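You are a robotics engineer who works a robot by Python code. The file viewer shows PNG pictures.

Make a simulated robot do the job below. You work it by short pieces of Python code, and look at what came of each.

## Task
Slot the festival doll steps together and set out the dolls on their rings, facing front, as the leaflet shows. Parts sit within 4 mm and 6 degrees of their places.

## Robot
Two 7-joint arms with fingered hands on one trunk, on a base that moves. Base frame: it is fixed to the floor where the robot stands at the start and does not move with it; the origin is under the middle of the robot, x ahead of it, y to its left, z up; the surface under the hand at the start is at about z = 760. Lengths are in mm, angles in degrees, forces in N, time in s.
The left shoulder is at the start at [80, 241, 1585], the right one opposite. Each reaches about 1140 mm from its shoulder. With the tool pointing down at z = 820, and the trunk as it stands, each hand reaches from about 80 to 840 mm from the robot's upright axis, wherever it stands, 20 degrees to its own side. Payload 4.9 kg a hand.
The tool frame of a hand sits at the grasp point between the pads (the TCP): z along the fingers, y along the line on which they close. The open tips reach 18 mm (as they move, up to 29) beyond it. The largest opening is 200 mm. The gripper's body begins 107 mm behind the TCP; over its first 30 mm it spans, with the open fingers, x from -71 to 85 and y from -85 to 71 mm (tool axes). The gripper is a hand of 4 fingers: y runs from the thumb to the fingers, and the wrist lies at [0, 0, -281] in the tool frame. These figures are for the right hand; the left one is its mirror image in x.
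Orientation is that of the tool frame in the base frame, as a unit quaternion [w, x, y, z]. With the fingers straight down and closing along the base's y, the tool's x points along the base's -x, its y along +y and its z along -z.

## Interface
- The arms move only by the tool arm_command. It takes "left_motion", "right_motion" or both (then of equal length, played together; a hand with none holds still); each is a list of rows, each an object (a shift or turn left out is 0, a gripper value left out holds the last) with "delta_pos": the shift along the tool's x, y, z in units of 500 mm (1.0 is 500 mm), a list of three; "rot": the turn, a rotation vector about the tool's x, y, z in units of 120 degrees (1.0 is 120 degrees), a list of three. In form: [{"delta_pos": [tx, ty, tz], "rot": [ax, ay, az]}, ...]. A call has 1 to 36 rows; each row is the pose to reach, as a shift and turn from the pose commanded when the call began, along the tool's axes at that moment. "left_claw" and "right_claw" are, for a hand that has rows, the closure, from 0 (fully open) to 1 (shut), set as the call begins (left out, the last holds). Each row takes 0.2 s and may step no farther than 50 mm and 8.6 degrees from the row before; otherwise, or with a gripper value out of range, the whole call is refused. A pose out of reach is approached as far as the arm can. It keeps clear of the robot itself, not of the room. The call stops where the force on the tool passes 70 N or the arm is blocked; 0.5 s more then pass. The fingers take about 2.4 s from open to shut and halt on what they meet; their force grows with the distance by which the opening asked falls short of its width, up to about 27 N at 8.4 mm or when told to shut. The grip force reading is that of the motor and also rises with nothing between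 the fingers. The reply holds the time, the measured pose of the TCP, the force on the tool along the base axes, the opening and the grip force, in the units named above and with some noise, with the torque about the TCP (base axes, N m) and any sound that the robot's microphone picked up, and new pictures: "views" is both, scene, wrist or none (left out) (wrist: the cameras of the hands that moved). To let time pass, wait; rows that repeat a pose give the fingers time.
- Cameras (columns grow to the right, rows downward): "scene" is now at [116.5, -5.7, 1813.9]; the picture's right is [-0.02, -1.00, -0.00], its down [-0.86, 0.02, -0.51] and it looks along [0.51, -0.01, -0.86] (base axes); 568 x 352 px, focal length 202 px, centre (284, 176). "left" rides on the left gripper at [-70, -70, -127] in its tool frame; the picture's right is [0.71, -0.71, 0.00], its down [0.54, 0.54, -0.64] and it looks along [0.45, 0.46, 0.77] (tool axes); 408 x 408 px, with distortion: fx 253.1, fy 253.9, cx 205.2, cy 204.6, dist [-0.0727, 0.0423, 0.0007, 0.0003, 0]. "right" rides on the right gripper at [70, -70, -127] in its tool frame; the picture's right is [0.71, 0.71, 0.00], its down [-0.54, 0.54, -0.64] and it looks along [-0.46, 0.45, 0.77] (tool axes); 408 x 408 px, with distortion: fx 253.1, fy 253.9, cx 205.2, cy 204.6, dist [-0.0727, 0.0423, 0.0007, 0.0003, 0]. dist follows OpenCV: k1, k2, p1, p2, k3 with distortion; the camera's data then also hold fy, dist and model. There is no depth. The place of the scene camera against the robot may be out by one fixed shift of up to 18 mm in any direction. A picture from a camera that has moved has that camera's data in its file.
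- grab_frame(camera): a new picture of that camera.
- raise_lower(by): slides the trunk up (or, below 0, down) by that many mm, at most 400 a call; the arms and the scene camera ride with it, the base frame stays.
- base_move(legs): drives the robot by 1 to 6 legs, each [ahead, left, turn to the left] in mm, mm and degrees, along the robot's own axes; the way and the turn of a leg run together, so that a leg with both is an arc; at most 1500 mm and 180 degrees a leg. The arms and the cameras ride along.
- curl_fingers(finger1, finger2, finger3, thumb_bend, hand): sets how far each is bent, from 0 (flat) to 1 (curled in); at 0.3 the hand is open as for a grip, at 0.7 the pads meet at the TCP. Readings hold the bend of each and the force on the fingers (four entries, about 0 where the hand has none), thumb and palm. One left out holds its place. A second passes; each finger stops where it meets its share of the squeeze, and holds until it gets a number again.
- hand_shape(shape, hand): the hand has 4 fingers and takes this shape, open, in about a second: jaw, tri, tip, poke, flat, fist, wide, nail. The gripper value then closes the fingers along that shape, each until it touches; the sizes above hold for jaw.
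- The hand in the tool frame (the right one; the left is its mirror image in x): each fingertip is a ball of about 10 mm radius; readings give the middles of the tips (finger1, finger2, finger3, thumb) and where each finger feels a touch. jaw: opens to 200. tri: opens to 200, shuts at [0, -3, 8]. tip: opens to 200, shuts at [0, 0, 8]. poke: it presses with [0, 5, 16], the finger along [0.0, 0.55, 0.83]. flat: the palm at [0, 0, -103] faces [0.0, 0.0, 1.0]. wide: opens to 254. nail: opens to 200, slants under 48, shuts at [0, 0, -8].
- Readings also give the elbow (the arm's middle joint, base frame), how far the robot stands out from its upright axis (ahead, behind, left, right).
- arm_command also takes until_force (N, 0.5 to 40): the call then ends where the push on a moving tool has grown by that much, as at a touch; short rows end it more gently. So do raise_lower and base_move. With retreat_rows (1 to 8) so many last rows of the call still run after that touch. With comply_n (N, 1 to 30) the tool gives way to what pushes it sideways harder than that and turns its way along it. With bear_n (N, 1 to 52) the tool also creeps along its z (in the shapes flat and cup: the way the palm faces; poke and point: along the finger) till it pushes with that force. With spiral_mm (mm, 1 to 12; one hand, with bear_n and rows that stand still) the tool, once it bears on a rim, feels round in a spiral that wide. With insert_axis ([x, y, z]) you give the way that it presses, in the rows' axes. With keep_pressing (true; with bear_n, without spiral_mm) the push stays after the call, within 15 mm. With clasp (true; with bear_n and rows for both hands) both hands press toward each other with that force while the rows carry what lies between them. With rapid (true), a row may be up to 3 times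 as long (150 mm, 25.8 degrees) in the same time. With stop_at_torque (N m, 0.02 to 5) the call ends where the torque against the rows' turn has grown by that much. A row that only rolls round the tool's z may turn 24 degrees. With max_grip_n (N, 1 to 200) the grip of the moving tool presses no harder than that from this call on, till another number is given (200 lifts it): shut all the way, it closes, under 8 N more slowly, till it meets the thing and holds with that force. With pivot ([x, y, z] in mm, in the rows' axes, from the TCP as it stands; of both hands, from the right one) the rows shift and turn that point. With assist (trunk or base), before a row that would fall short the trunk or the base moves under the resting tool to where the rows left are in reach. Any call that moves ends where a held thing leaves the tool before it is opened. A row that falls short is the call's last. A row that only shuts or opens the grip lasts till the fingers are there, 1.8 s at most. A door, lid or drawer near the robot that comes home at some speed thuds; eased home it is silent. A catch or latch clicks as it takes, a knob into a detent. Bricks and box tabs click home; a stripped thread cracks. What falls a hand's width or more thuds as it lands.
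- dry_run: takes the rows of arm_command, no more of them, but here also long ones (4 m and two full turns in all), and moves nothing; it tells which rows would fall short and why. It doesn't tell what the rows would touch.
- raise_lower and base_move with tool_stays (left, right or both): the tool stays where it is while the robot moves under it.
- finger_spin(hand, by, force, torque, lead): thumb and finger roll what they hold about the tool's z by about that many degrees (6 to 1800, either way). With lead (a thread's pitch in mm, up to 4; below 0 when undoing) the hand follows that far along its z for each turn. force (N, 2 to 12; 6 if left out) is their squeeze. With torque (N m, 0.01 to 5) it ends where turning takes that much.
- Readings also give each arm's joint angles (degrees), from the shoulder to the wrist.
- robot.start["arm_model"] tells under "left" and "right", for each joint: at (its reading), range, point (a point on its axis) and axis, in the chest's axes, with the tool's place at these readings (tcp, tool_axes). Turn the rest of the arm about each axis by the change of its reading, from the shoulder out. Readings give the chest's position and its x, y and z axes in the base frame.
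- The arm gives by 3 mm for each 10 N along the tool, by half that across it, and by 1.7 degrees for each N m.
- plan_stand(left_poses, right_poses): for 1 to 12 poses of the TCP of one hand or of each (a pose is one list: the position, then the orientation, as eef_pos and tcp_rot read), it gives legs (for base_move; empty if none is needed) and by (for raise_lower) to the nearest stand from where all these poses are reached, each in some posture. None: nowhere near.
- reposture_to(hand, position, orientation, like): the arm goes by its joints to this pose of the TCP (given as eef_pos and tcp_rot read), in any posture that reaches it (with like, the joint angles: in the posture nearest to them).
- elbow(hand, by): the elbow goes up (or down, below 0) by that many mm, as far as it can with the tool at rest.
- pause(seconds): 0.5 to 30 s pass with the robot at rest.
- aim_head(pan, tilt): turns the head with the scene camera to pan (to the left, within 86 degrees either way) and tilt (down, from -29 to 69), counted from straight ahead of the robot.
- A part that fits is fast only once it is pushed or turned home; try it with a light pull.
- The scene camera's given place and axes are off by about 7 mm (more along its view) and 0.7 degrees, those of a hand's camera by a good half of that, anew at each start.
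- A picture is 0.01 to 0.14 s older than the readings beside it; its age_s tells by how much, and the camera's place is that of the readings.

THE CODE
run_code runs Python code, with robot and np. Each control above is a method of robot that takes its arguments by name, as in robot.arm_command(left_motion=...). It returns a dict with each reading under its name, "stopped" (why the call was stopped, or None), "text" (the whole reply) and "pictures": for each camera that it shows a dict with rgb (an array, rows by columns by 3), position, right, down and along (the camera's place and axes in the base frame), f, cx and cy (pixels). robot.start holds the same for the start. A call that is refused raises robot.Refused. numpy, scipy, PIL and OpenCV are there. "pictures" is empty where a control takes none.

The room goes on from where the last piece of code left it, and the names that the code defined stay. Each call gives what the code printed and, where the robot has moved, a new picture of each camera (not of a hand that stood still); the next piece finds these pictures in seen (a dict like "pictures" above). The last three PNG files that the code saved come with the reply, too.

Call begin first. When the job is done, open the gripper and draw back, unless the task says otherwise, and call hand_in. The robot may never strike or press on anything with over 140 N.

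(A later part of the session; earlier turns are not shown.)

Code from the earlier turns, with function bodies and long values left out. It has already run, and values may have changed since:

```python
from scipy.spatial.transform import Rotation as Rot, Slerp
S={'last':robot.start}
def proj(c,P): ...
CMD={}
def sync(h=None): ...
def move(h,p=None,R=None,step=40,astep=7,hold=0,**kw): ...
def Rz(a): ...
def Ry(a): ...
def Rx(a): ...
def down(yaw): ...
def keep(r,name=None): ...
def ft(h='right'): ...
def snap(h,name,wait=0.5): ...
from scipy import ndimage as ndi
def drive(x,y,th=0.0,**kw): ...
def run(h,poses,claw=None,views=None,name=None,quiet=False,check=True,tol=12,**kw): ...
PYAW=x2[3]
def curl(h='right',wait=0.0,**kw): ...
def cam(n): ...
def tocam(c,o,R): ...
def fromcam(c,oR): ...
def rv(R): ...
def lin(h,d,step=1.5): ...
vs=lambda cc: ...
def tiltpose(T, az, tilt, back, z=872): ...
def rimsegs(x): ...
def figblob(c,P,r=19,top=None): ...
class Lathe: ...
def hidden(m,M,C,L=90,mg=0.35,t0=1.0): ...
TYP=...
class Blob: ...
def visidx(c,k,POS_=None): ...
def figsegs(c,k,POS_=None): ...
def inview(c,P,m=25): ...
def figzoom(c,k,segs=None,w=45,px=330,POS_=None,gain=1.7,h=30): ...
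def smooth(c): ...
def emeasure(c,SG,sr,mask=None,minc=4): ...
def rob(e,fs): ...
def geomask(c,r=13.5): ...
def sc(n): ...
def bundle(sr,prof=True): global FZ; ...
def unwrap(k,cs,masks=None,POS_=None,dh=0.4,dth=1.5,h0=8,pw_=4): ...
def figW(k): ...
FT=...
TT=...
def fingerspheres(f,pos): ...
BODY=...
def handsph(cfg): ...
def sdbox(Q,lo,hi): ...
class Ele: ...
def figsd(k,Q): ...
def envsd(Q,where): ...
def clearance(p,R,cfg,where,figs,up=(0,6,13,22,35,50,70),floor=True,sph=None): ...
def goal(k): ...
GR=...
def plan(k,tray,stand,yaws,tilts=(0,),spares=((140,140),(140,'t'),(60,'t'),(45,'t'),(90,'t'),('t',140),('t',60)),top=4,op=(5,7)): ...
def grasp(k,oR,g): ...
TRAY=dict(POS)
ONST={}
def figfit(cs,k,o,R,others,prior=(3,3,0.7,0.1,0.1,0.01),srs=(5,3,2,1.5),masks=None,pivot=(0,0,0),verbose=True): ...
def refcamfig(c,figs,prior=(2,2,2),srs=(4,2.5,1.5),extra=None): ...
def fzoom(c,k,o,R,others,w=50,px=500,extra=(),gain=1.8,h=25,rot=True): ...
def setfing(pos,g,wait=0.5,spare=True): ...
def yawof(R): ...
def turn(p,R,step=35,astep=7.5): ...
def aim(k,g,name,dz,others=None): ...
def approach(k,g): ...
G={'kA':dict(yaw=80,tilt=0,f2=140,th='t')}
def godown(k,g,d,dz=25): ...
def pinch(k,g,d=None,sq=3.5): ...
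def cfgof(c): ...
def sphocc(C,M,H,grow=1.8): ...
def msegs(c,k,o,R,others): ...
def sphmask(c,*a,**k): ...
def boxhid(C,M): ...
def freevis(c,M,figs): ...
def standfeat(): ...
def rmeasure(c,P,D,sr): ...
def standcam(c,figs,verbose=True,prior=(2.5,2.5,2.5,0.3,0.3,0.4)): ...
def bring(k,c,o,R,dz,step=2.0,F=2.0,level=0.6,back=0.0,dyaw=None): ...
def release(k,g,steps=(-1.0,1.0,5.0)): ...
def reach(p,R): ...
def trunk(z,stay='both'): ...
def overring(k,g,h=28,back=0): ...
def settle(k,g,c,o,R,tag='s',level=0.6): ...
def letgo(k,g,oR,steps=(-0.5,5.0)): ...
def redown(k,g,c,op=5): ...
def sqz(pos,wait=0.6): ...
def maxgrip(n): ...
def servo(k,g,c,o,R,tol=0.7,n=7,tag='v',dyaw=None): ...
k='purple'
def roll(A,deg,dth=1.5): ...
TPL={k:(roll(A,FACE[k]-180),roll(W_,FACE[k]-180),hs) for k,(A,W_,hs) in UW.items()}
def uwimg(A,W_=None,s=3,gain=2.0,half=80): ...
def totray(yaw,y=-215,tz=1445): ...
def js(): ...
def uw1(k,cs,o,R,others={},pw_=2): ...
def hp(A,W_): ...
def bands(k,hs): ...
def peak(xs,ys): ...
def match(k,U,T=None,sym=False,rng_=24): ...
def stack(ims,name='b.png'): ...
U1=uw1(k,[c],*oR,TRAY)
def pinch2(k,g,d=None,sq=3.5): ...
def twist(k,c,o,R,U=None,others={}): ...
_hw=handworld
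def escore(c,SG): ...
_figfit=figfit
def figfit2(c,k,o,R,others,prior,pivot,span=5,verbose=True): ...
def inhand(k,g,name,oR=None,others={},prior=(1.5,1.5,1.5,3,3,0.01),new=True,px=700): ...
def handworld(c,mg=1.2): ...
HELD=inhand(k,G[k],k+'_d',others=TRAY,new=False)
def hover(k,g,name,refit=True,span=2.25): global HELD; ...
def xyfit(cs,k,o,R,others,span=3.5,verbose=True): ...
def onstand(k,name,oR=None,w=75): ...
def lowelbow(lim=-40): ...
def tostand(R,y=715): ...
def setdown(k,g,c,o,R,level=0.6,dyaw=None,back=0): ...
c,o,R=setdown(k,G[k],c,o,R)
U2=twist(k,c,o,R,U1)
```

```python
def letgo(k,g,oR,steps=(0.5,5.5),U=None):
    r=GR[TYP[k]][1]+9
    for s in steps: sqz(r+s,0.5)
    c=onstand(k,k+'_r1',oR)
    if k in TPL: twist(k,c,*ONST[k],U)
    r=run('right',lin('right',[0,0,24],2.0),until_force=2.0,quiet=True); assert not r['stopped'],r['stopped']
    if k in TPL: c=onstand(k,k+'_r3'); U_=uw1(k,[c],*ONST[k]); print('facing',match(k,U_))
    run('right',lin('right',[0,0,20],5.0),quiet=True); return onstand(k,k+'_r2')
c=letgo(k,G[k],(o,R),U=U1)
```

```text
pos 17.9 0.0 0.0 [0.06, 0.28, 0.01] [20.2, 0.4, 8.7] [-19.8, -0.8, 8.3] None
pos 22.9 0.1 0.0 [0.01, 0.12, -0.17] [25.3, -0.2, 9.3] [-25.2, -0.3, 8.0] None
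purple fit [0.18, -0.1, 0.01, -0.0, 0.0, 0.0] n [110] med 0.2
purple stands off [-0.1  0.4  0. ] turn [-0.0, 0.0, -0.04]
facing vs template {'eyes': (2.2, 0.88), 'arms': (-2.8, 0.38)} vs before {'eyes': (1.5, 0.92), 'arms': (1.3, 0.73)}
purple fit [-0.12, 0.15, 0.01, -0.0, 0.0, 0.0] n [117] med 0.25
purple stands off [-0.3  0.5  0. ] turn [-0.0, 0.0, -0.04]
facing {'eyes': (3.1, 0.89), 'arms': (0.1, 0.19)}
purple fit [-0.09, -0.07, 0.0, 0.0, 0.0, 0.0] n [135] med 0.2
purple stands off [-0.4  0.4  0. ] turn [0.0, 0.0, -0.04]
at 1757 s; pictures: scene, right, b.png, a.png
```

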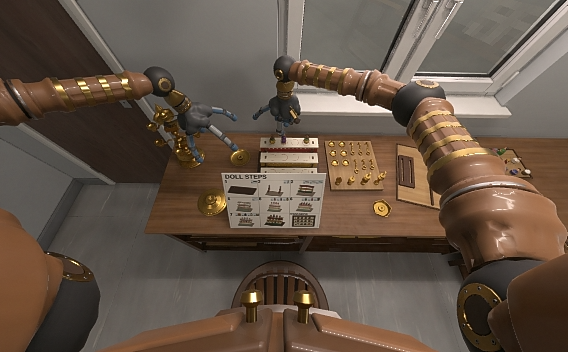

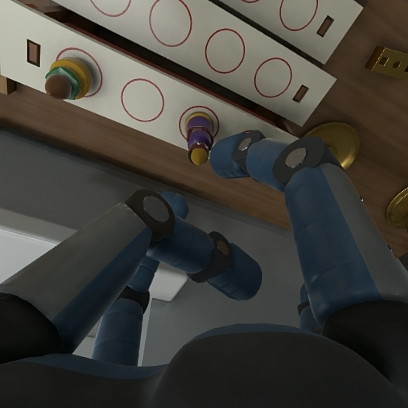

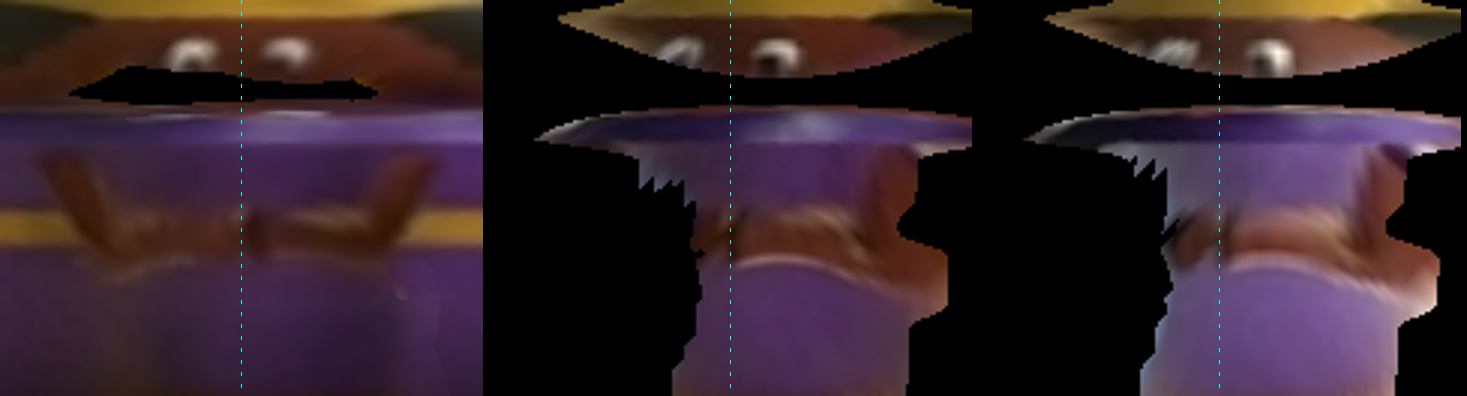

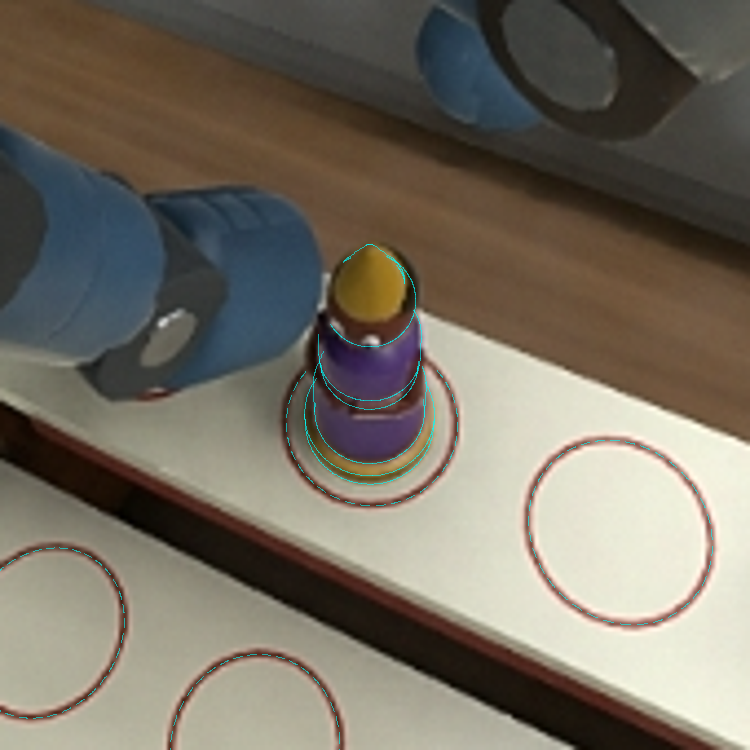

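```python
k='red'
for x in plan(k,TRAY,ONST,range(100,190,10),spares=((140,'t'),),top=9): print(x)
def totray(yaw,y=-180,tz=1505):
    p=CMD['right'][0]; move('right',[p[0],p[1],1085],step=15,quiet=True); b=S['last']['robot x, y, heading']
    turn([750,b[1]-170,1085],down(yaw),step=30,astep=7.5); lowelbow(); drive(40,y); trunk(tz); js()
G[k]=dict(yaw=140,tilt=0,f2=140,th='t'); p,R=grasp(k,TRAY[k],G[k]); print(yawof(R),yawof(grasp(k,goal(k),G[k])[1]))
totray(yawof(R)); d,c=approach(k,G[k])
```

```text
(18.3, {'yaw': 140, 'tilt': 0, 'f2': 140, 'th': 't'}, 'eA', 18.3, 'purple', 21.6, 37.7)
(15.4, {'yaw': 130, 'tilt': 0, 'f2': 140, 'th': 't'}, 'eA', 22.1, 'purple', 15.4, 37.7)
(14.5, {'yaw': 150, 'tilt': 0, 'f2': 140, 'th': 't'}, 'eA', 14.5, 'purple', 26.4, 37.7)
(11.0, {'yaw': 160, 'tilt': 0, 'f2': 140, 'th': 't'}, 'eA', 11.0, 'purple', 30.8, 37.7)
(9.1, {'yaw': 120, 'tilt': 0, 'f2': 140, 'th': 't'}, 'blue', 22.9, 'purple', 9.1, 37.7)
(7.9, {'yaw': 170, 'tilt': 0, 'f2': 140, 'th': 't'}, 'eA', 7.9, 'kA', 28.1, 37.7)
(5.8, {'yaw': 180, 'tilt': 0, 'f2': 140, 'th': 't'}, 'eA', 5.8, 'kA', 22.7, 37.7)
(3.6, {'yaw': 110, 'tilt': 0, 'f2': 140, 'th': 't'}, 'eA', 20.5, 'purple', 3.6, 37.7)
(-1.8, {'yaw': 100, 'tilt': 0, 'f2': 140, 'th': 't'}, 'eA', 17.3, 'purple', -1.8, 37.7)
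-95.60000000000002 -40.692785446028324
base [53.9, -160.2, 0.4] None L [ 714.2  113.5 1074.8] R [ 746.7 -309.2 1085. ]
joints [39.6, 76.3, -94.3, 98.1, 75.5, -87.4, 63.2] elbow [496.0, -644.9, 1395.3] chest 1504.0
fingers w=55.8 bend=[0.64, 0.0, 0.64, 0.99] tips=[[25.3, -0.2, 9.3], [0.0, 139.7, -10.3], [-25.2, -0.3, 8.0], [0.3, 34.9, -48.5]] ff=[0.1, 0.0, 0.0, 0.0, 0.0, 0.1]
fingers w=56.5 bend=[0.64, 0.0, 0.64, 0.99] tips=[[25.3, -0.2, 9.3], [0.0, 139.7, -10.3], [-25.2, -0.3, 8.0], [0.3, 34.9, -48.5]] ff=[0.1, 0.1, 0.0, 0.0, 0.0, 0.0]
cam shift [ 1.  -0.7 -0.9] from 6 figures
red fit [-0.23, -0.0, 0.06, 0.0, 0.0, -0.0] n [113] med 0.34
off [0.3 1.2 0.2] turn [0.24, -0.09, -0.17]
at 1778 s; pictures: scene, right, left, a.png
```

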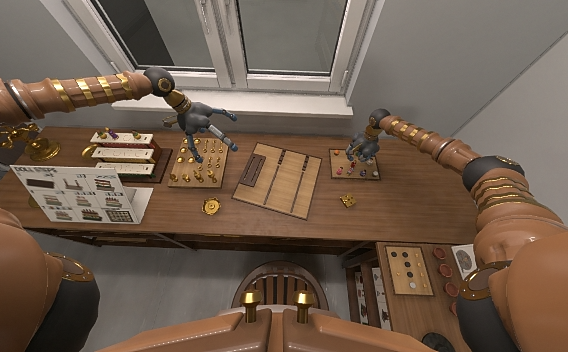

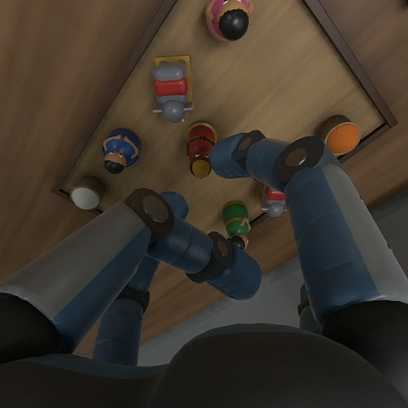

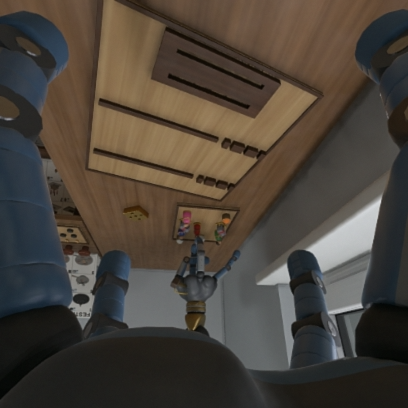

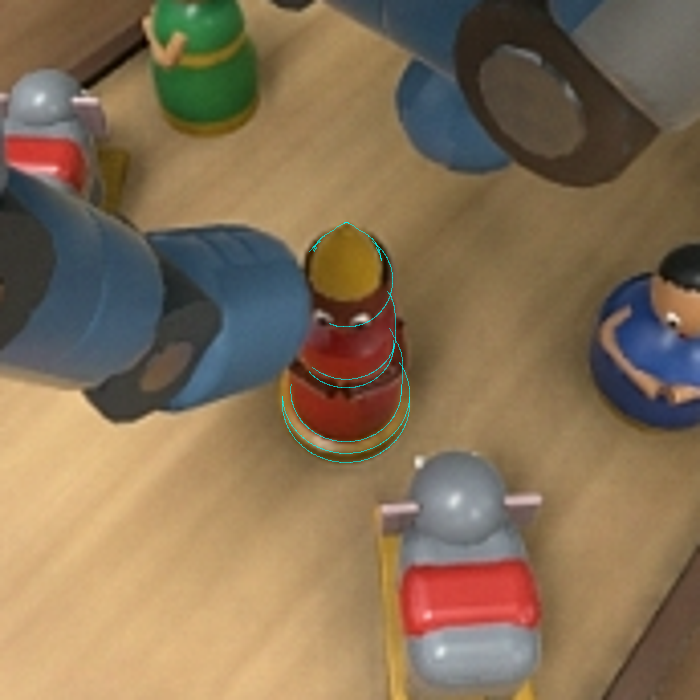

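```python
def pick(k,g,d,sq=3.5):
    global HELD,U1,U2
    d,c=godown(k,g,d); assert np.abs(d).max()<3.5,d
    if k in TPL:
        oR=figfit([c],k,*TRAY[k],TRAY,prior=(2,2,0.3,0.05,0.05,0.01),srs=(2,1.5,1.0)); U1=uw1(k,[c],*oR); print('facing',match(k,U1),'sym',match(k,U1,sym=True))
    maxgrip(5); f=pinch2(k,g,d*0.7,sq); assert f>1.4; maxgrip(7)
    run('right',lin('right',[0,0,12],1.0),quiet=True); keep(robot.pause(seconds=0.5))
    HELD=inhand(k,g,k+'_d',others=TRAY); c=cam(k+'_d')
    if k in TPL: U2=twist(k,c,*fromcam(c,HELD),U1)
pick(k,G[k],d)
```

```text
cam shift [ 1.1 -0.3  0.2] from 6 figures
red fit [-0.21, 0.07, 0.06, 0.0, 0.0, 0.0] n [134] med 0.36
off [-1.7 -1.3  0.6] turn [0.24, -0.09, -0.17]
red fit [-0.19, 0.12, 0.04, 0.0, 0.0, -0.0] n [111] med 0.21
facing {'eyes': (0.9, 0.9), 'arms': (-3.3, 0.2)} sym {'eyes': (0.1, 0.92), 'arms': (-1.7, 0.39)}
pos 18.9 0.0 0.1 [-0.07, 0.34, -0.19] [19.4, 0.5, 9.5] [-20.4, -0.2, 8.6] None
pos 13.9 1.5 1.6 [0.04, -0.14, -0.05] [16.4, 1.3, 8.8] [-17.2, -0.6, 10.4] [[8.4, 1.3, 9.4], None, [-8.5, -0.4, 10.3], None]
red fit [-0.02, 0.08, 0.3, -0.06, -0.16, 0.0] n [90] med 0.19
  coarse 0.25 0.25 score 2.87 -> 2.86 2.85
grip point in tool [-0.5  0.6  8.8] axis [ 0.9 -1.2] base z 781.3 [2.6, 0.1, 2.6, 0.1, 0.0, 0.1] [[7.7, 0.5, 8.7], None, [-9.2, 0.6, 9.3], None] [0.23, 0.08, -0.38]
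facing vs template {'eyes': (8.0, 0.64), 'arms': (5.8, 0.38)} vs before {'eyes': (7.0, 0.7), 'arms': (7.8, 0.59)}
at 1793 s; pictures: scene, right, a.png, b.png
```

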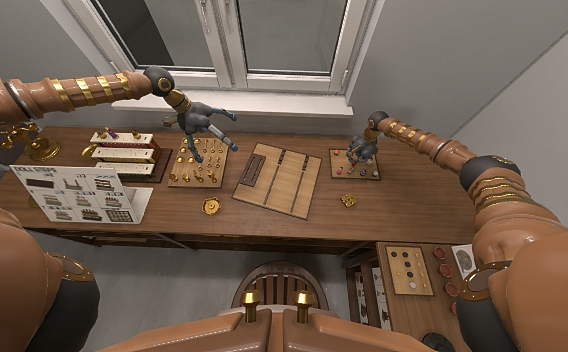

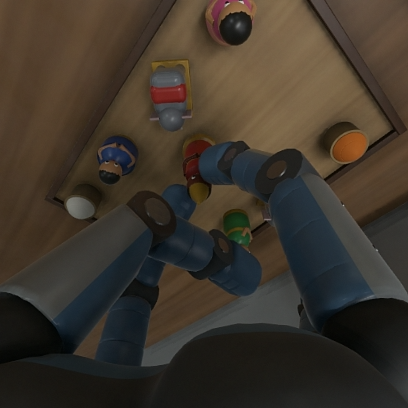

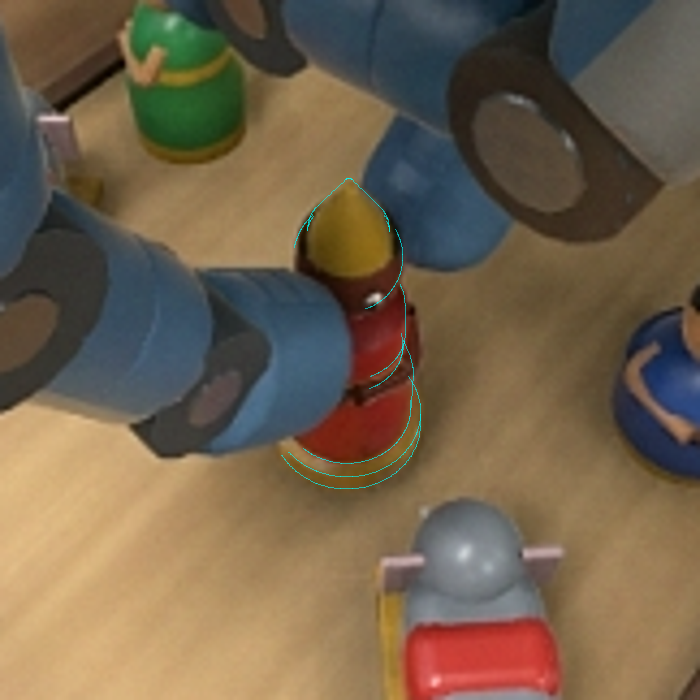

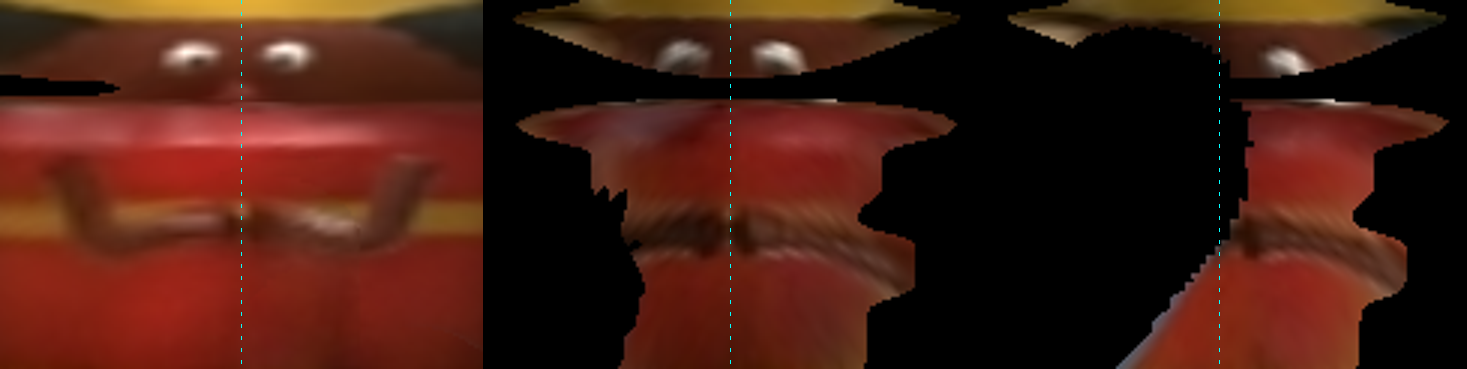

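```python
def addtwist(c,a):
    global HELD
    o,R=fromcam(c,HELD); HELD=tocam(c,o,R@Rz(a))
c=cam(k+'_d'); addtwist(c,7.4); G[k]['yaw']-=7.4
del TRAY[k]; tostand(grasp(k,goal(k),G[k])[1],y=705); overring(k,G[k]); c,o,R=hover(k,G[k],k+'_e'); U2=twist(k,c,o,R,U1)
```

```text
base [51.6, 703.8, 0.4] None L [ 711.7  982.7 1074. ] R [ 752.1  537.6 1086. ]
fingers w=52.5 bend=[0.67, 0.0, 0.67, 0.98] tips=[[16.5, -1.5, 9.3], [0.0, 139.7, -10.3], [-16.9, 0.0, 9.9], [-0.3, 35.2, -46.4]] ff=[2.6, 0.1, 2.6, 0.1, 0.1, 0.0]
joints [40.7, 79.7, -97.1, 97.3, 78.7, -84.2, 15.9] elbow [493.8, 211.7, 1419.7] chest 1504.8
base off [ 0.3 -0.9 26.5] turn [1.05, 0.34, -0.12] [2.6, 2.6] [0.35, 0.3, -0.25] [16.5, -1.5, 9.3] [-16.9, 0.0, 9.9]
facing vs template {'eyes': (0.1, 0.74), 'arms': (-4.4, 0.38)} vs before {'eyes': (0.6, 0.7), 'arms': (-0.5, 0.56)}
at 1813 s; pictures: scene, right, left, a.png, b.png
```

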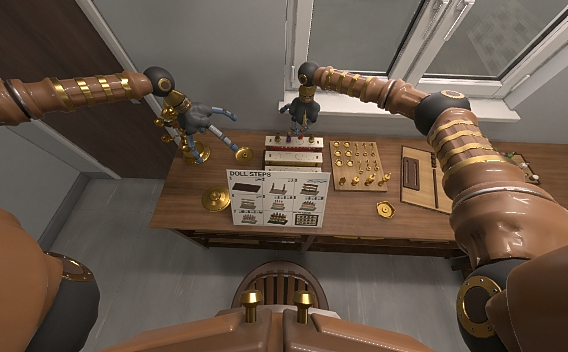

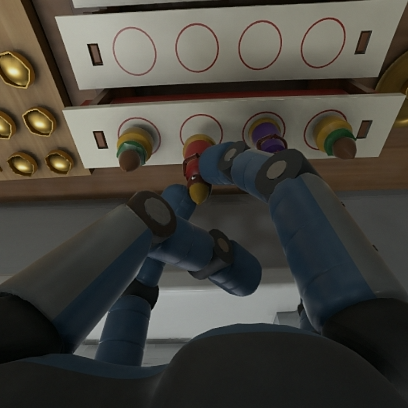

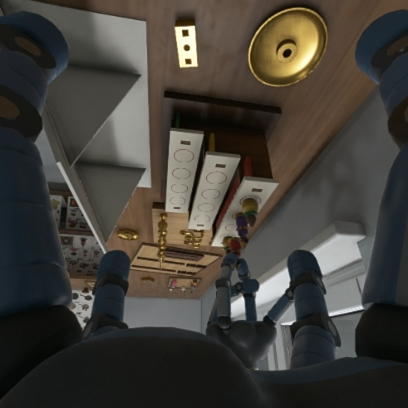

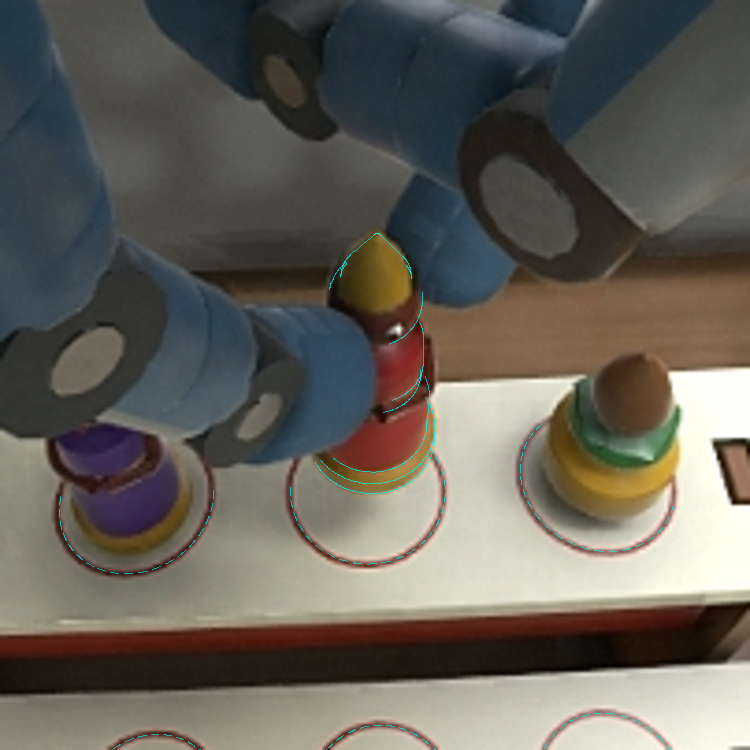

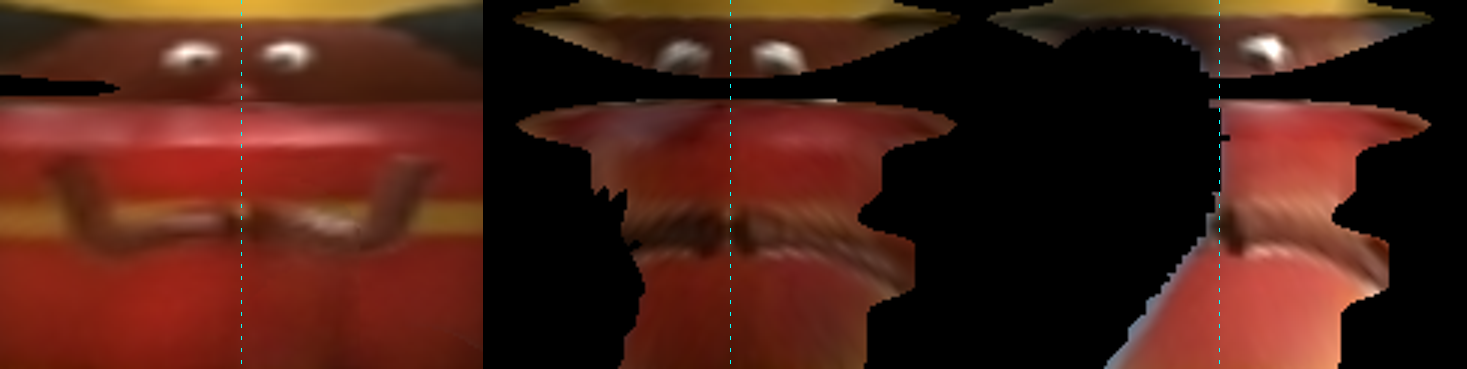

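```python
c,o,R=setdown(k,G[k],c,o,R); U2=twist(k,c,o,R,U1)
e=o-goal(k)[0]
if np.hypot(*e[:2])<1.2 and e[2]<0.7: c=letgo(k,G[k],(o,R),U=U1)
```

```text
base off [0.4 1.5 3.5] turn [0.16, 0.39, -0.13] [2.6, 2.6] [0.07, 0.1, -0.02] [16.5, -1.5, 9.3] [-16.9, 0.0, 9.9]
base off [ 0.2 -0.8  1.4] turn [0.09, 1.4, -0.14] [2.7, 2.7] [0.52, -0.12, -0.05] [16.5, -1.5, 9.3] [-16.9, 0.0, 9.9]
base off [0.4 0.2 1.6] turn [0.05, 1.4, -0.14] [2.6, 2.6] [-0.07, -0.17, -0.13] [16.5, -1.5, 9.3] [-16.9, 0.0, 9.9]
base off [-0.1  0.2 -0.3] turn [-0.08, 1.38, -0.13] [2.7, 2.8] [-0.71, -0.12, 0.21] [16.5, -1.5, 9.3] [-17.0, -0.7, 9.1]
facing vs template {'eyes': (0.2, 0.77), 'arms': (-3.6, 0.37)} vs before {'eyes': (-0.4, 0.84), 'arms': (-0.1, 0.72)}
pos 17.9 0.0 0.0 [-0.26, -0.04, -0.35] [20.1, -0.2, 7.6] [-19.8, -0.2, 8.3] None
pos 22.9 0.1 0.0 [-0.21, 0.1, -0.01] [25.1, 0.0, 7.6] [-23.9, -0.7, 8.0] None
red fit [-0.06, 0.08, 0.0, -0.0, 0.0, -0.0] n [115] med 0.18
red stands off [0.8 0.8 0. ] turn [-0.0, 0.0, -0.14]
facing vs template {'eyes': (-5.9, 0.88), 'arms': (-10.5, 0.18)} vs before {'eyes': (-6.9, 0.92), 'arms': (-7.5, 0.65)}
red fit [0.07, -0.13, 0.0, -0.0, 0.0, -0.0] n [107] med 0.17
red stands off [0.9 0.7 0. ] turn [-0.0, 0.0, -0.14]
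facing {'eyes': (-5.9, 0.92), 'arms': (5.2, 0.17)}
red fit [-0.03, -0.07, 0.0, 0.0, 0.0, -0.0] n [129] med 0.22
red stands off [0.9 0.6 0. ] turn [0.0, 0.0, -0.14]
at 1832 s; pictures: scene, right, b.png, a.png
```

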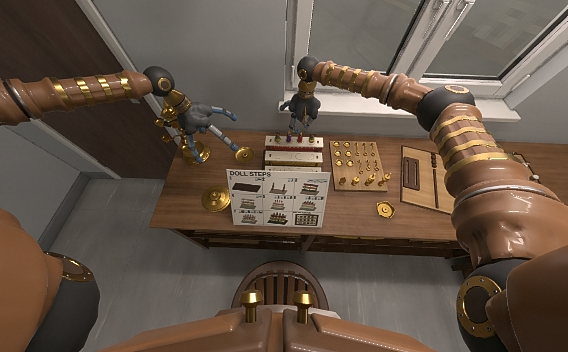

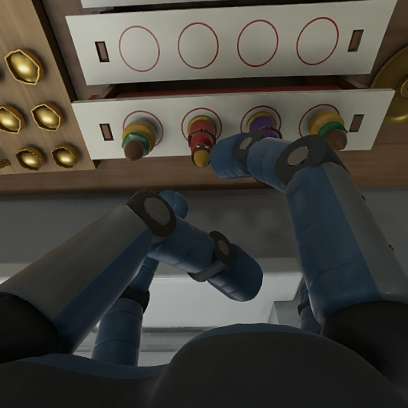

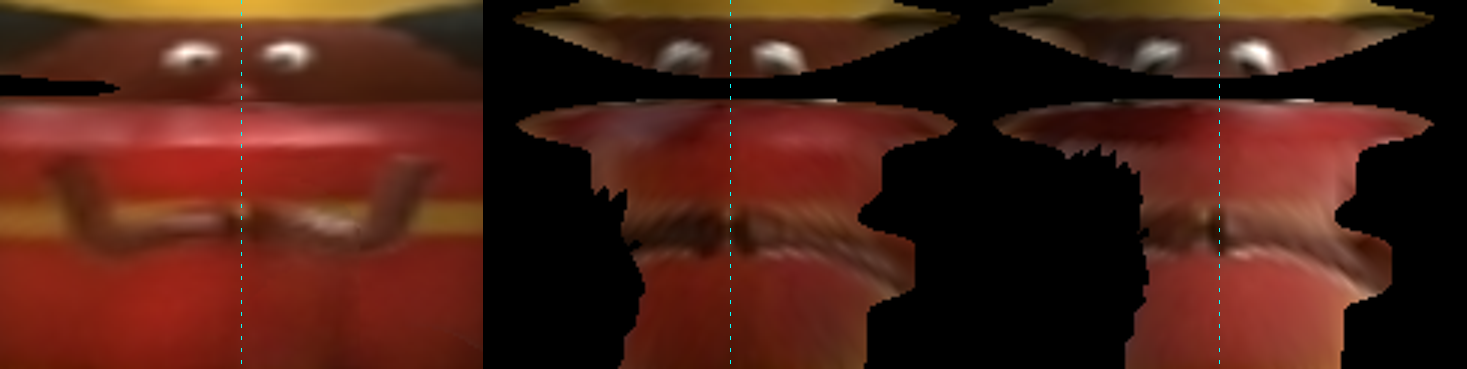

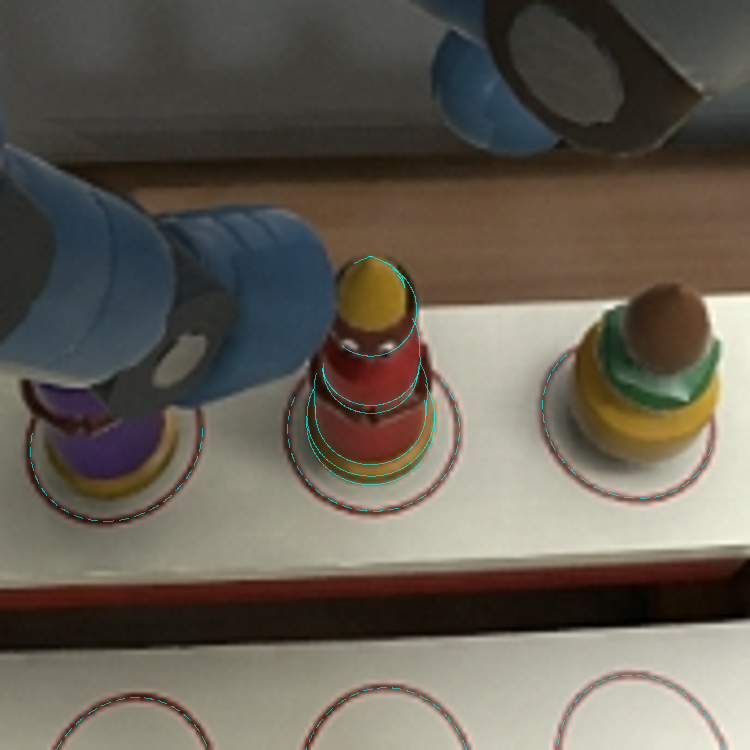

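```python
def repinch(k,g,c,dyaw=0.0,U=None,sq=3.5,bias=(0,0)):
    global HELD
    d,c=redown(k,g,c)
    if np.abs(d).max()>0.9:
        run('right',lin('right',d*0.8,1.0),quiet=True); c=onstand(k,k+'_d3'); print('off',(grasp(k,ONST[k],g)[0]-c['tcp'][0]).round(1))
    HELD=tocam(c,*ONST[k]); maxgrip(5); f=pinch2(k,g,None,sq); assert f>1.3
    run('right',lin('right',[0,0,3.0],0.7),quiet=True); keep(robot.pause(seconds=0.5)); c,o,R=hover(k,g,k+'_p')
    if k in TPL: twist(k,c,o,R,U)
    r=bring(k,c,o,R,1.5,step=1.0,level=0.5,dyaw=dyaw); keep(robot.pause(seconds=0.5)); c,o,R=hover(k,g,k+'_p')
    return servo(k,g,c,o,R)
c,o,R=repinch(k,G[k],c,6.5,U1); U2=twist(k,c,o,R,U1)
```

```text
red fit [0.07, 0.02, 0.0, -0.0, 0.0, 0.0] n [117] med 0.21
red stands off [1.  0.6 0. ] turn [-0.0, 0.0, -0.14]
red fit [-0.05, 0.14, 0.0, -0.0, 0.0, 0.0] n [110] med 0.18
red stands off [0.9 0.7 0. ] turn [-0.0, 0.0, -0.14]
off [-0.6  0.6  1. ]
red fit [-0.0, -0.03, 0.0, -0.0, 0.0, 0.0] n [112] med 0.16
red stands off [0.9 0.7 0. ] turn [-0.0, 0.0, -0.14]
off [-0.  -0.3  0.2]
pos 18.9 0.0 0.0 [-0.09, 0.36, -0.19] [19.7, -1.0, 7.4] [-19.9, 0.5, 7.8] None
pos 13.9 2.2 2.2 [0.17, -0.02, 0.1] [16.2, 1.2, 9.0] [-17.3, 0.2, 9.1] [[7.9, 0.7, 9.9], None, [-9.3, 1.8, 9.8], None]
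base off [0.9 0.4 2.9] turn [-0.12, 0.65, -0.13] [2.2, 2.1] [0.15, 0.08, -0.23] [16.2, 1.2, 9.0] [-17.3, 0.2, 9.1]
facing vs template {'eyes': (-6.7, 0.79), 'arms': (-13.2, 0.27)} vs before {'eyes': (-7.6, 0.84), 'arms': (-10.1, 0.53)}
base off [0.1 1.  2.2] turn [-0.11, -0.06, 6.33] [2.2, 2.1] [-0.29, -0.4, -0.37] [16.2, 1.2, 9.0] [-17.3, 0.2, 9.1]
base off [0.4 1.  0.8] turn [-0.2, -0.3, 6.32] [2.3, 2.6] [0.4, 0.28, 1.07] [16.2, 1.2, 9.0] [-17.3, 0.2, 9.1]
base off [0.3 0.7 1.2] turn [0.99, -0.06, 6.33] [2.5, 2.3] [0.02, -0.22, 0.37] [16.2, 1.2, 9.0] [-17.3, 0.2, 9.1]
base off [0.4 0.2 0.9] turn [0.48, 0.03, 6.34] [2.6, 2.4] [0.1, 0.42, 1.48] [16.2, 1.2, 9.0] [-17.3, 0.2, 9.1]
base off [0.4 0.2 0.7] turn [0.5, -0.53, 6.33] [2.7, 2.6] [0.24, 0.39, 1.92] [16.2, 1.2, 9.0] [-17.3, 0.2, 9.1]
base off [0.3 0.1 0.7] turn [0.42, -0.5, 6.33] [2.8, 2.6] [0.34, 0.54, 1.87] [16.2, 1.2, 9.0] [-17.3, 0.2, 9.1]
base off [ 0.6  0.2 -0.5] turn [0.16, -1.03, 6.34] [2.0, 2.1] [-0.14, -0.25, 0.78] [16.2, 1.2, 9.0] [-17.3, 0.2, 9.1]
facing vs template {'eyes': (-7.4, 0.58), 'arms': (3.4, 0.18)} vs before {'eyes': (-6.5, 0.52), 'arms': (6.0, 0.22)}
at 1860 s; pictures: scene, right, a.png, b.png
```

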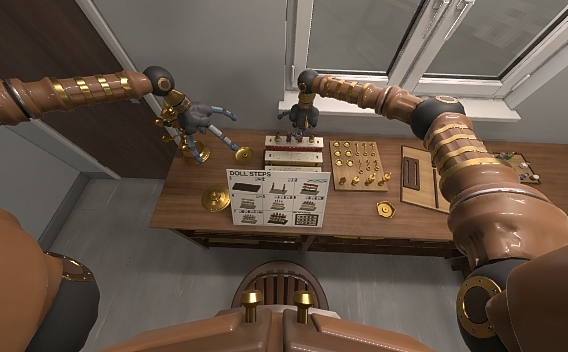

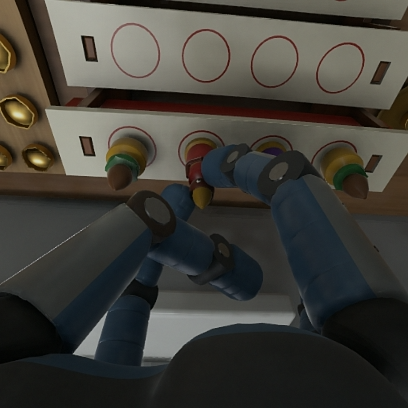

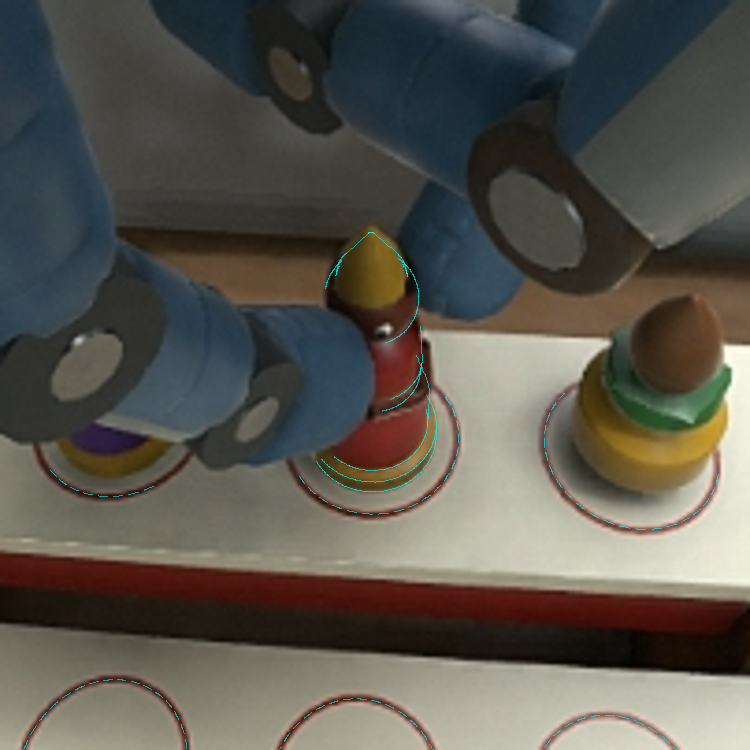

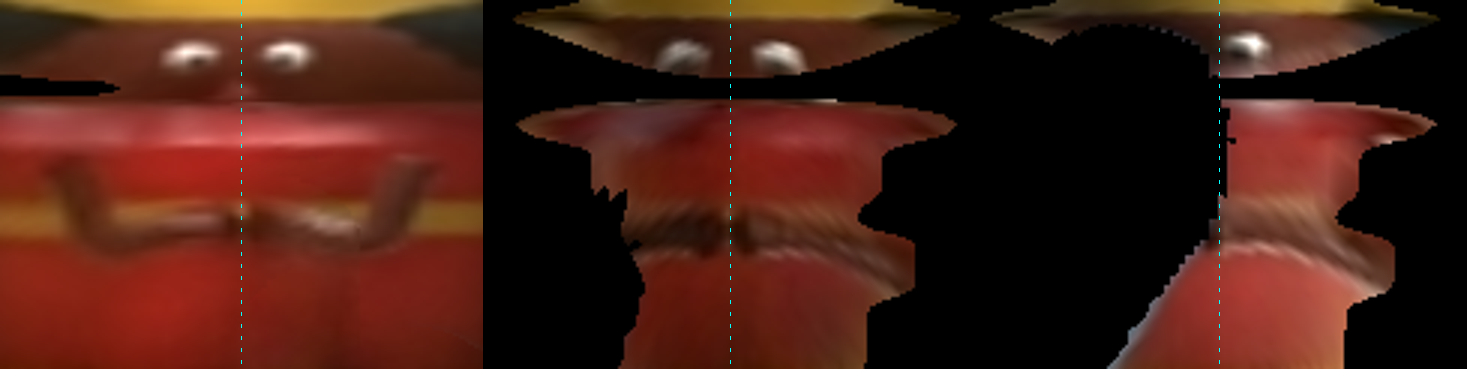

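```python
def servo(k,g,c,o,R,tol=0.75,n=7,tag='v'):
    go,gR=goal(k)
    for i in range(n):
        e=o-go; exy=np.hypot(*e[:2]); fz=S['last']['right_mean force'][2]; down_=fz>0.45 or e[2]<0.25
        if (exy<tol and e[2]<0.5) or (down_ and exy<1.5*tol): break
        if down_: d=[0,0,1.0+max(0,fz)*0.3]
        elif exy>=tol: d=[-e[0]*0.75,-e[1]*0.75,(0.6-e[2])*0.85]
        else: d=[-e[0]*0.3,-e[1]*0.3,0.2-e[2]]
        q=run('right',lin('right',d,0.5),until_force=2.0,quiet=True); keep(robot.pause(seconds=0.5))
        c,o,R=hover(k,g,k+'_'+tag)
    return c,o,R
c=letgo(k,G[k],(o,goal(k)[1]),U=U1)
```

```text
pos 17.9 0.0 0.0 [0.22, 0.25, -0.02] [20.2, -0.1, 8.7] [-20.0, -0.7, 8.1] None
pos 22.9 0.0 0.0 [0.06, -0.29, -0.06] [24.7, 0.1, 8.9] [-24.7, 0.0, 7.7] None
red fit [-0.06, -0.01, -0.0, 0.0, 0.0, -0.0] n [116] med 0.19
red stands off [ 0.   0.2 -0. ] turn [0.0, 0.0, -0.0]
facing vs template {'eyes': (-2.2, 0.85), 'arms': (-7.3, 0.22)} vs before {'eyes': (-3.3, 0.93), 'arms': (-4.4, 0.6)}
red fit [0.09, 0.02, 0.01, -0.0, 0.0, 0.0] n [119] med 0.18
red stands off [0.1 0.2 0. ] turn [-0.0, 0.0, 0.0]
facing {'eyes': (-1.9, 0.91), 'arms': (-7.1, 0.19)}
red fit [-0.13, -0.1, 0.0, 0.0, -0.0, -0.0] n [128] med 0.17
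red stands off [-0.   0.1  0. ] turn [0.0, -0.0, -0.0]
at 1870 s; pictures: scene, right, b.png, a.png
```

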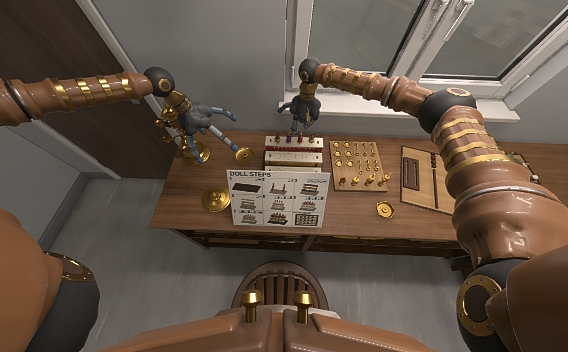

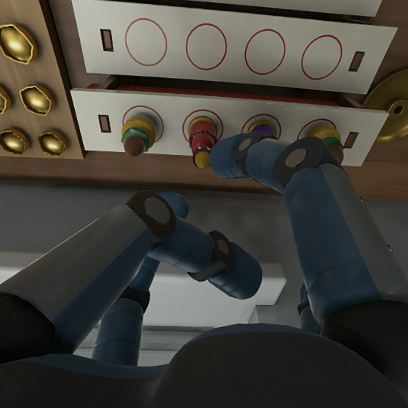

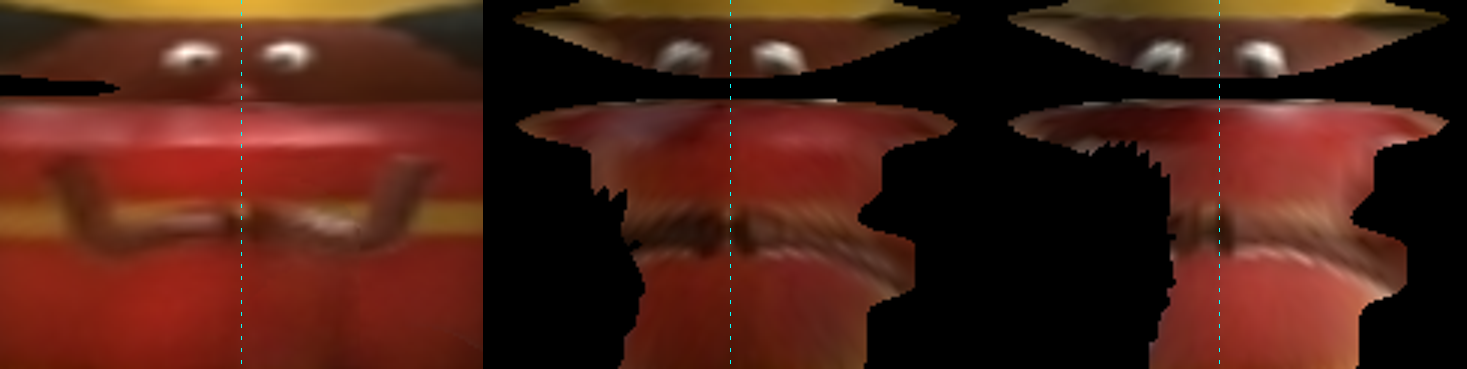

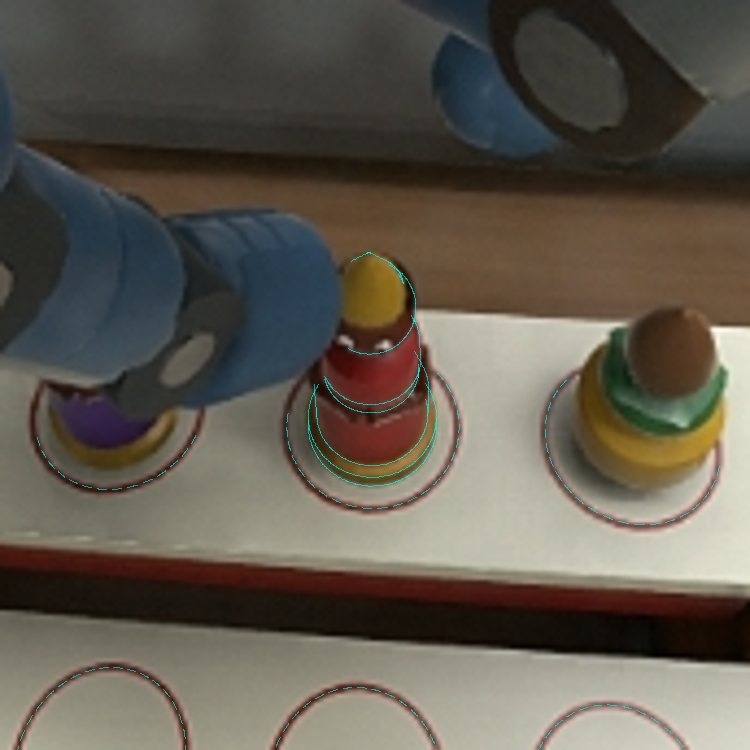

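```python
print(BODY.round(0).tolist()); print(FT,TT)
FLAT=handsph((140,140,140,140))
def headpt(k,oR): return oR[0]+oR[1]@([11.5,0,31] if TYP[k]=='ele' else [0,0,GR[TYP[k]][0][2]])
def viewpose(k,figs,az=0,minc=16,els=(25,30,35,40,45),tilts=(0,10,20,30),ds=range(100,240,10),top=5):
    T=headpt(k,goal(k)); out=[]
    for tilt in tilts:
        R=Rz(PYAW+az)@Ry(-tilt)@down(-45)
        for el in els:
            off=(50.3-tilt)-el
            if off>17 or off<-22: continue
            for D in ds:
                C=T-D*(Rz(PYAW+az)@[np.cos(np.radians(el)),0,-np.sin(np.radians(el))]); p=C-R@[70,-70,-127]
                cl=clearance(p,R,None,'stand',figs,sph=FLAT,up=(0,10,20,35,50,70,100)); kk=min(cl,key=cl.get)
                if cl[kk]>=minc: out.append((D+1.5*el,D,el,tilt,kk,round(cl[kk]),p,R)); break
    out.sort(key=lambda x:x[0]); return out[:top]
for kk in ('purple','red'):
    for x in viewpose(kk,ONST): print(kk,x[1:6],x[6].round())
```

```text
[[42.0, 0.0, -116.0, 26.0], [30.0, 30.0, -116.0, 26.0], [0.0, 42.0, -116.0, 26.0], [-30.0, 30.0, -116.0, 26.0], [-42.0, 0.0, -116.0, 26.0], [-30.0, -30.0, -116.0, 26.0], [-0.0, -42.0, -116.0, 26.0], [30.0, -30.0, -116.0, 26.0], [0.0, 0.0, -125.0, 36.0], [0.0, 0.0, -150.0, 48.0], [0.0, 0.0, -190.0, 30.0], [0.0, 0.0, -220.0, 32.0], [0.0, 0.0, -250.0, 42.0], [0.0, 0.0, -281.0, 50.0], [76.0, -76.0, -140.0, 34.0], [55.0, -55.0, -165.0, 28.0]]
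[[ 10.   31.    8.5  52.   45. ]
 [ 17.7  38.5   8.5  58.   45. ]
 [ 30.   50.5   8.5  68.5  46.5]
 [ 49.5  68.5  10.   81.   50. ]
 [ 79.   92.   15.   93.   57. ]
 [110.  108.   17.5  94.5  58. ]
 [140.  128.   33.   97.   60. ]] [[ 20.  36.  14.  66.  46.]
 [ 35.  49.  15.  75.  48.]
 [ 72.  80.  17.  94.  57.]
 [ 98. 104.  17.  97.  59.]
 [118. 118.  22.  96.  58.]
 [140. 128.  33.  97.  60.]]
purple (110, 25, 20, 'stand', 19) [868. 680. 937.]
purple (110, 30, 10, 'purple', 16) [855. 681. 923.]
purple (110, 35, 10, 'sill', 21) [860. 680. 931.]
purple (120, 30, 20, 'stand', 25) [863. 680. 951.]
purple (130, 25, 10, 'purple', 19) [833. 681. 923.]
red (110, 25, 20, 'stand', 18) [867. 624. 934.]
red (110, 30, 10, 'purple', 16) [854. 625. 920.]
red (110, 35, 10, 'sill', 22) [860. 624. 928.]
red (120, 30, 20, 'stand', 24) [863. 624. 947.]
red (130, 25, 10, 'purple', 20) [832. 625. 920.]
at 1870 s; pictures: none, as the robot has not moved
```

```python
def vpose(k,D,el,tilt,az=0,T=None):
    T=headpt(k,goal(k)) if T is None else T; R=Rz(PYAW+az)@Ry(-tilt)@down(-45); C=T-D*(Rz(PYAW+az)@[np.cos(np.radians(el)),0,-np.sin(np.radians(el))]); return C-R@[70,-70,-127],R
def vclear(p,R): return {a:round(b) for a,b in clearance(p,R,None,'stand',ONST,sph=FLAT,up=(0,10,20,35,50,70,100,130)).items() if b<60}
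for kk in ('red','purple'): print(kk,vpose(kk,132,30,20)[0].round(),vclear(*vpose(kk,132,30,20)))
p=CMD['right'][0]; move('right',[800,p[1],1110],step=15,quiet=True)
curl(finger1=0,finger3=0,wait=0.5); curl(thumb_bend=0,wait=1.2)
p,R=vpose('red',132,30,20); move('right',[p[0],p[1],1110],R,step=20,astep=5,quiet=True); js(); snap('right','tmp')
```

```text
red [852. 625. 953.] {'stand': 35, 'sill': 42, 'kA': 47, 'kB': 48, 'purple': 43, 'red': 47}
purple [853. 681. 957.] {'stand': 36, 'sill': 43, 'kA': 49, 'kB': 49, 'purple': 46, 'red': 45}
fingers w=69.7 bend=[0.55, 0.0, 0.55, 0.99] tips=[[42.5, -1.1, 15.3], [0.0, 139.7, -10.3], [-43.5, -0.1, 14.9], [0.0, 34.9, -49.2]] ff=[0.1, 0.0, 0.0, 0.0, 0.0, 0.1]
fingers w=68.6 bend=[0.4, 0.0, 0.41, 0.74] tips=[[80.0, -0.3, 19.6], [0.0, 139.7, -10.3], [-79.5, -0.3, 18.5], [0.3, 3.8, -3.1]] ff=[0.0, 0.1, 0.0, 0.1, 0.1, 0.0]
joints [31.2, 81.3, -97.4, 93.7, 62.0, -74.9, 23.5] elbow [531.7, 272.1, 1433.5] chest 1506.5
at 1878 s; pictures: scene, right
```

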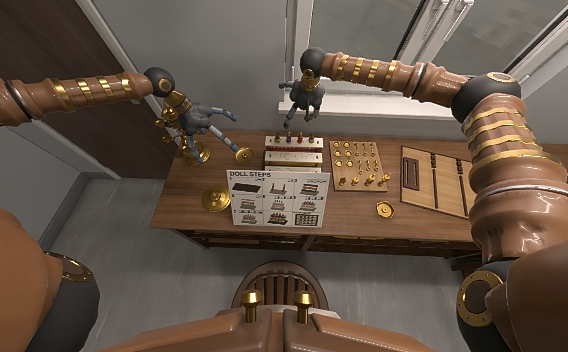

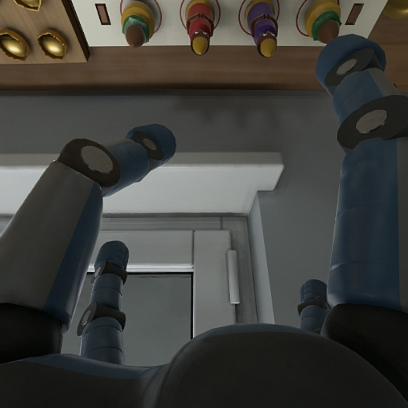

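```python
print(ft('right')); maxgrip(20); curl(finger1=0,finger2=0,finger3=0,thumb_bend=0,wait=1.0)
def isflat(): return min(np.hypot(t[0],t[1]) for t in S['last']['right_fingertips'])>132
for i in range(4):
    if isflat(): break
    keep(robot.pause(seconds=1.0)); print(ft('right'))
assert isflat()
p,R=vpose('red',132,30,20); move('right',p+[0,0,70],R,step=15,quiet=True); r=move('right',p,R,step=6,until_force=2.5,quiet=True); js()
keep(robot.pause(seconds=0.5)); snap('right','f_red')
```

```text
fingers w=91.3 bend=[0.33, 0.0, 0.33, 0.7] tips=[[100.6, 0.0, 12.3], [0.0, 139.7, -10.3], [-101.9, -0.3, 12.1], [0.1, -34.2, 16.3]] ff=[0.0, 0.1, 0.0, 0.1, 0.0, 0.1]
fingers w=184.5 bend=[0.01, 0.0, 0.05, 0.0] tips=[[140.1, -0.2, -10.5], [0.0, 139.7, -10.3], [-140.4, 0.0, -10.0], [0.6, -141.9, -11.5]] ff=[0.0, 0.0, 0.0, 0.0, 0.0, 0.0]
joints [28.5, 71.0, -104.9, 83.3, 52.7, -64.8, 23.0] elbow [518.1, 300.4, 1349.7] chest 1504.6
at 1887 s; pictures: scene, right
```

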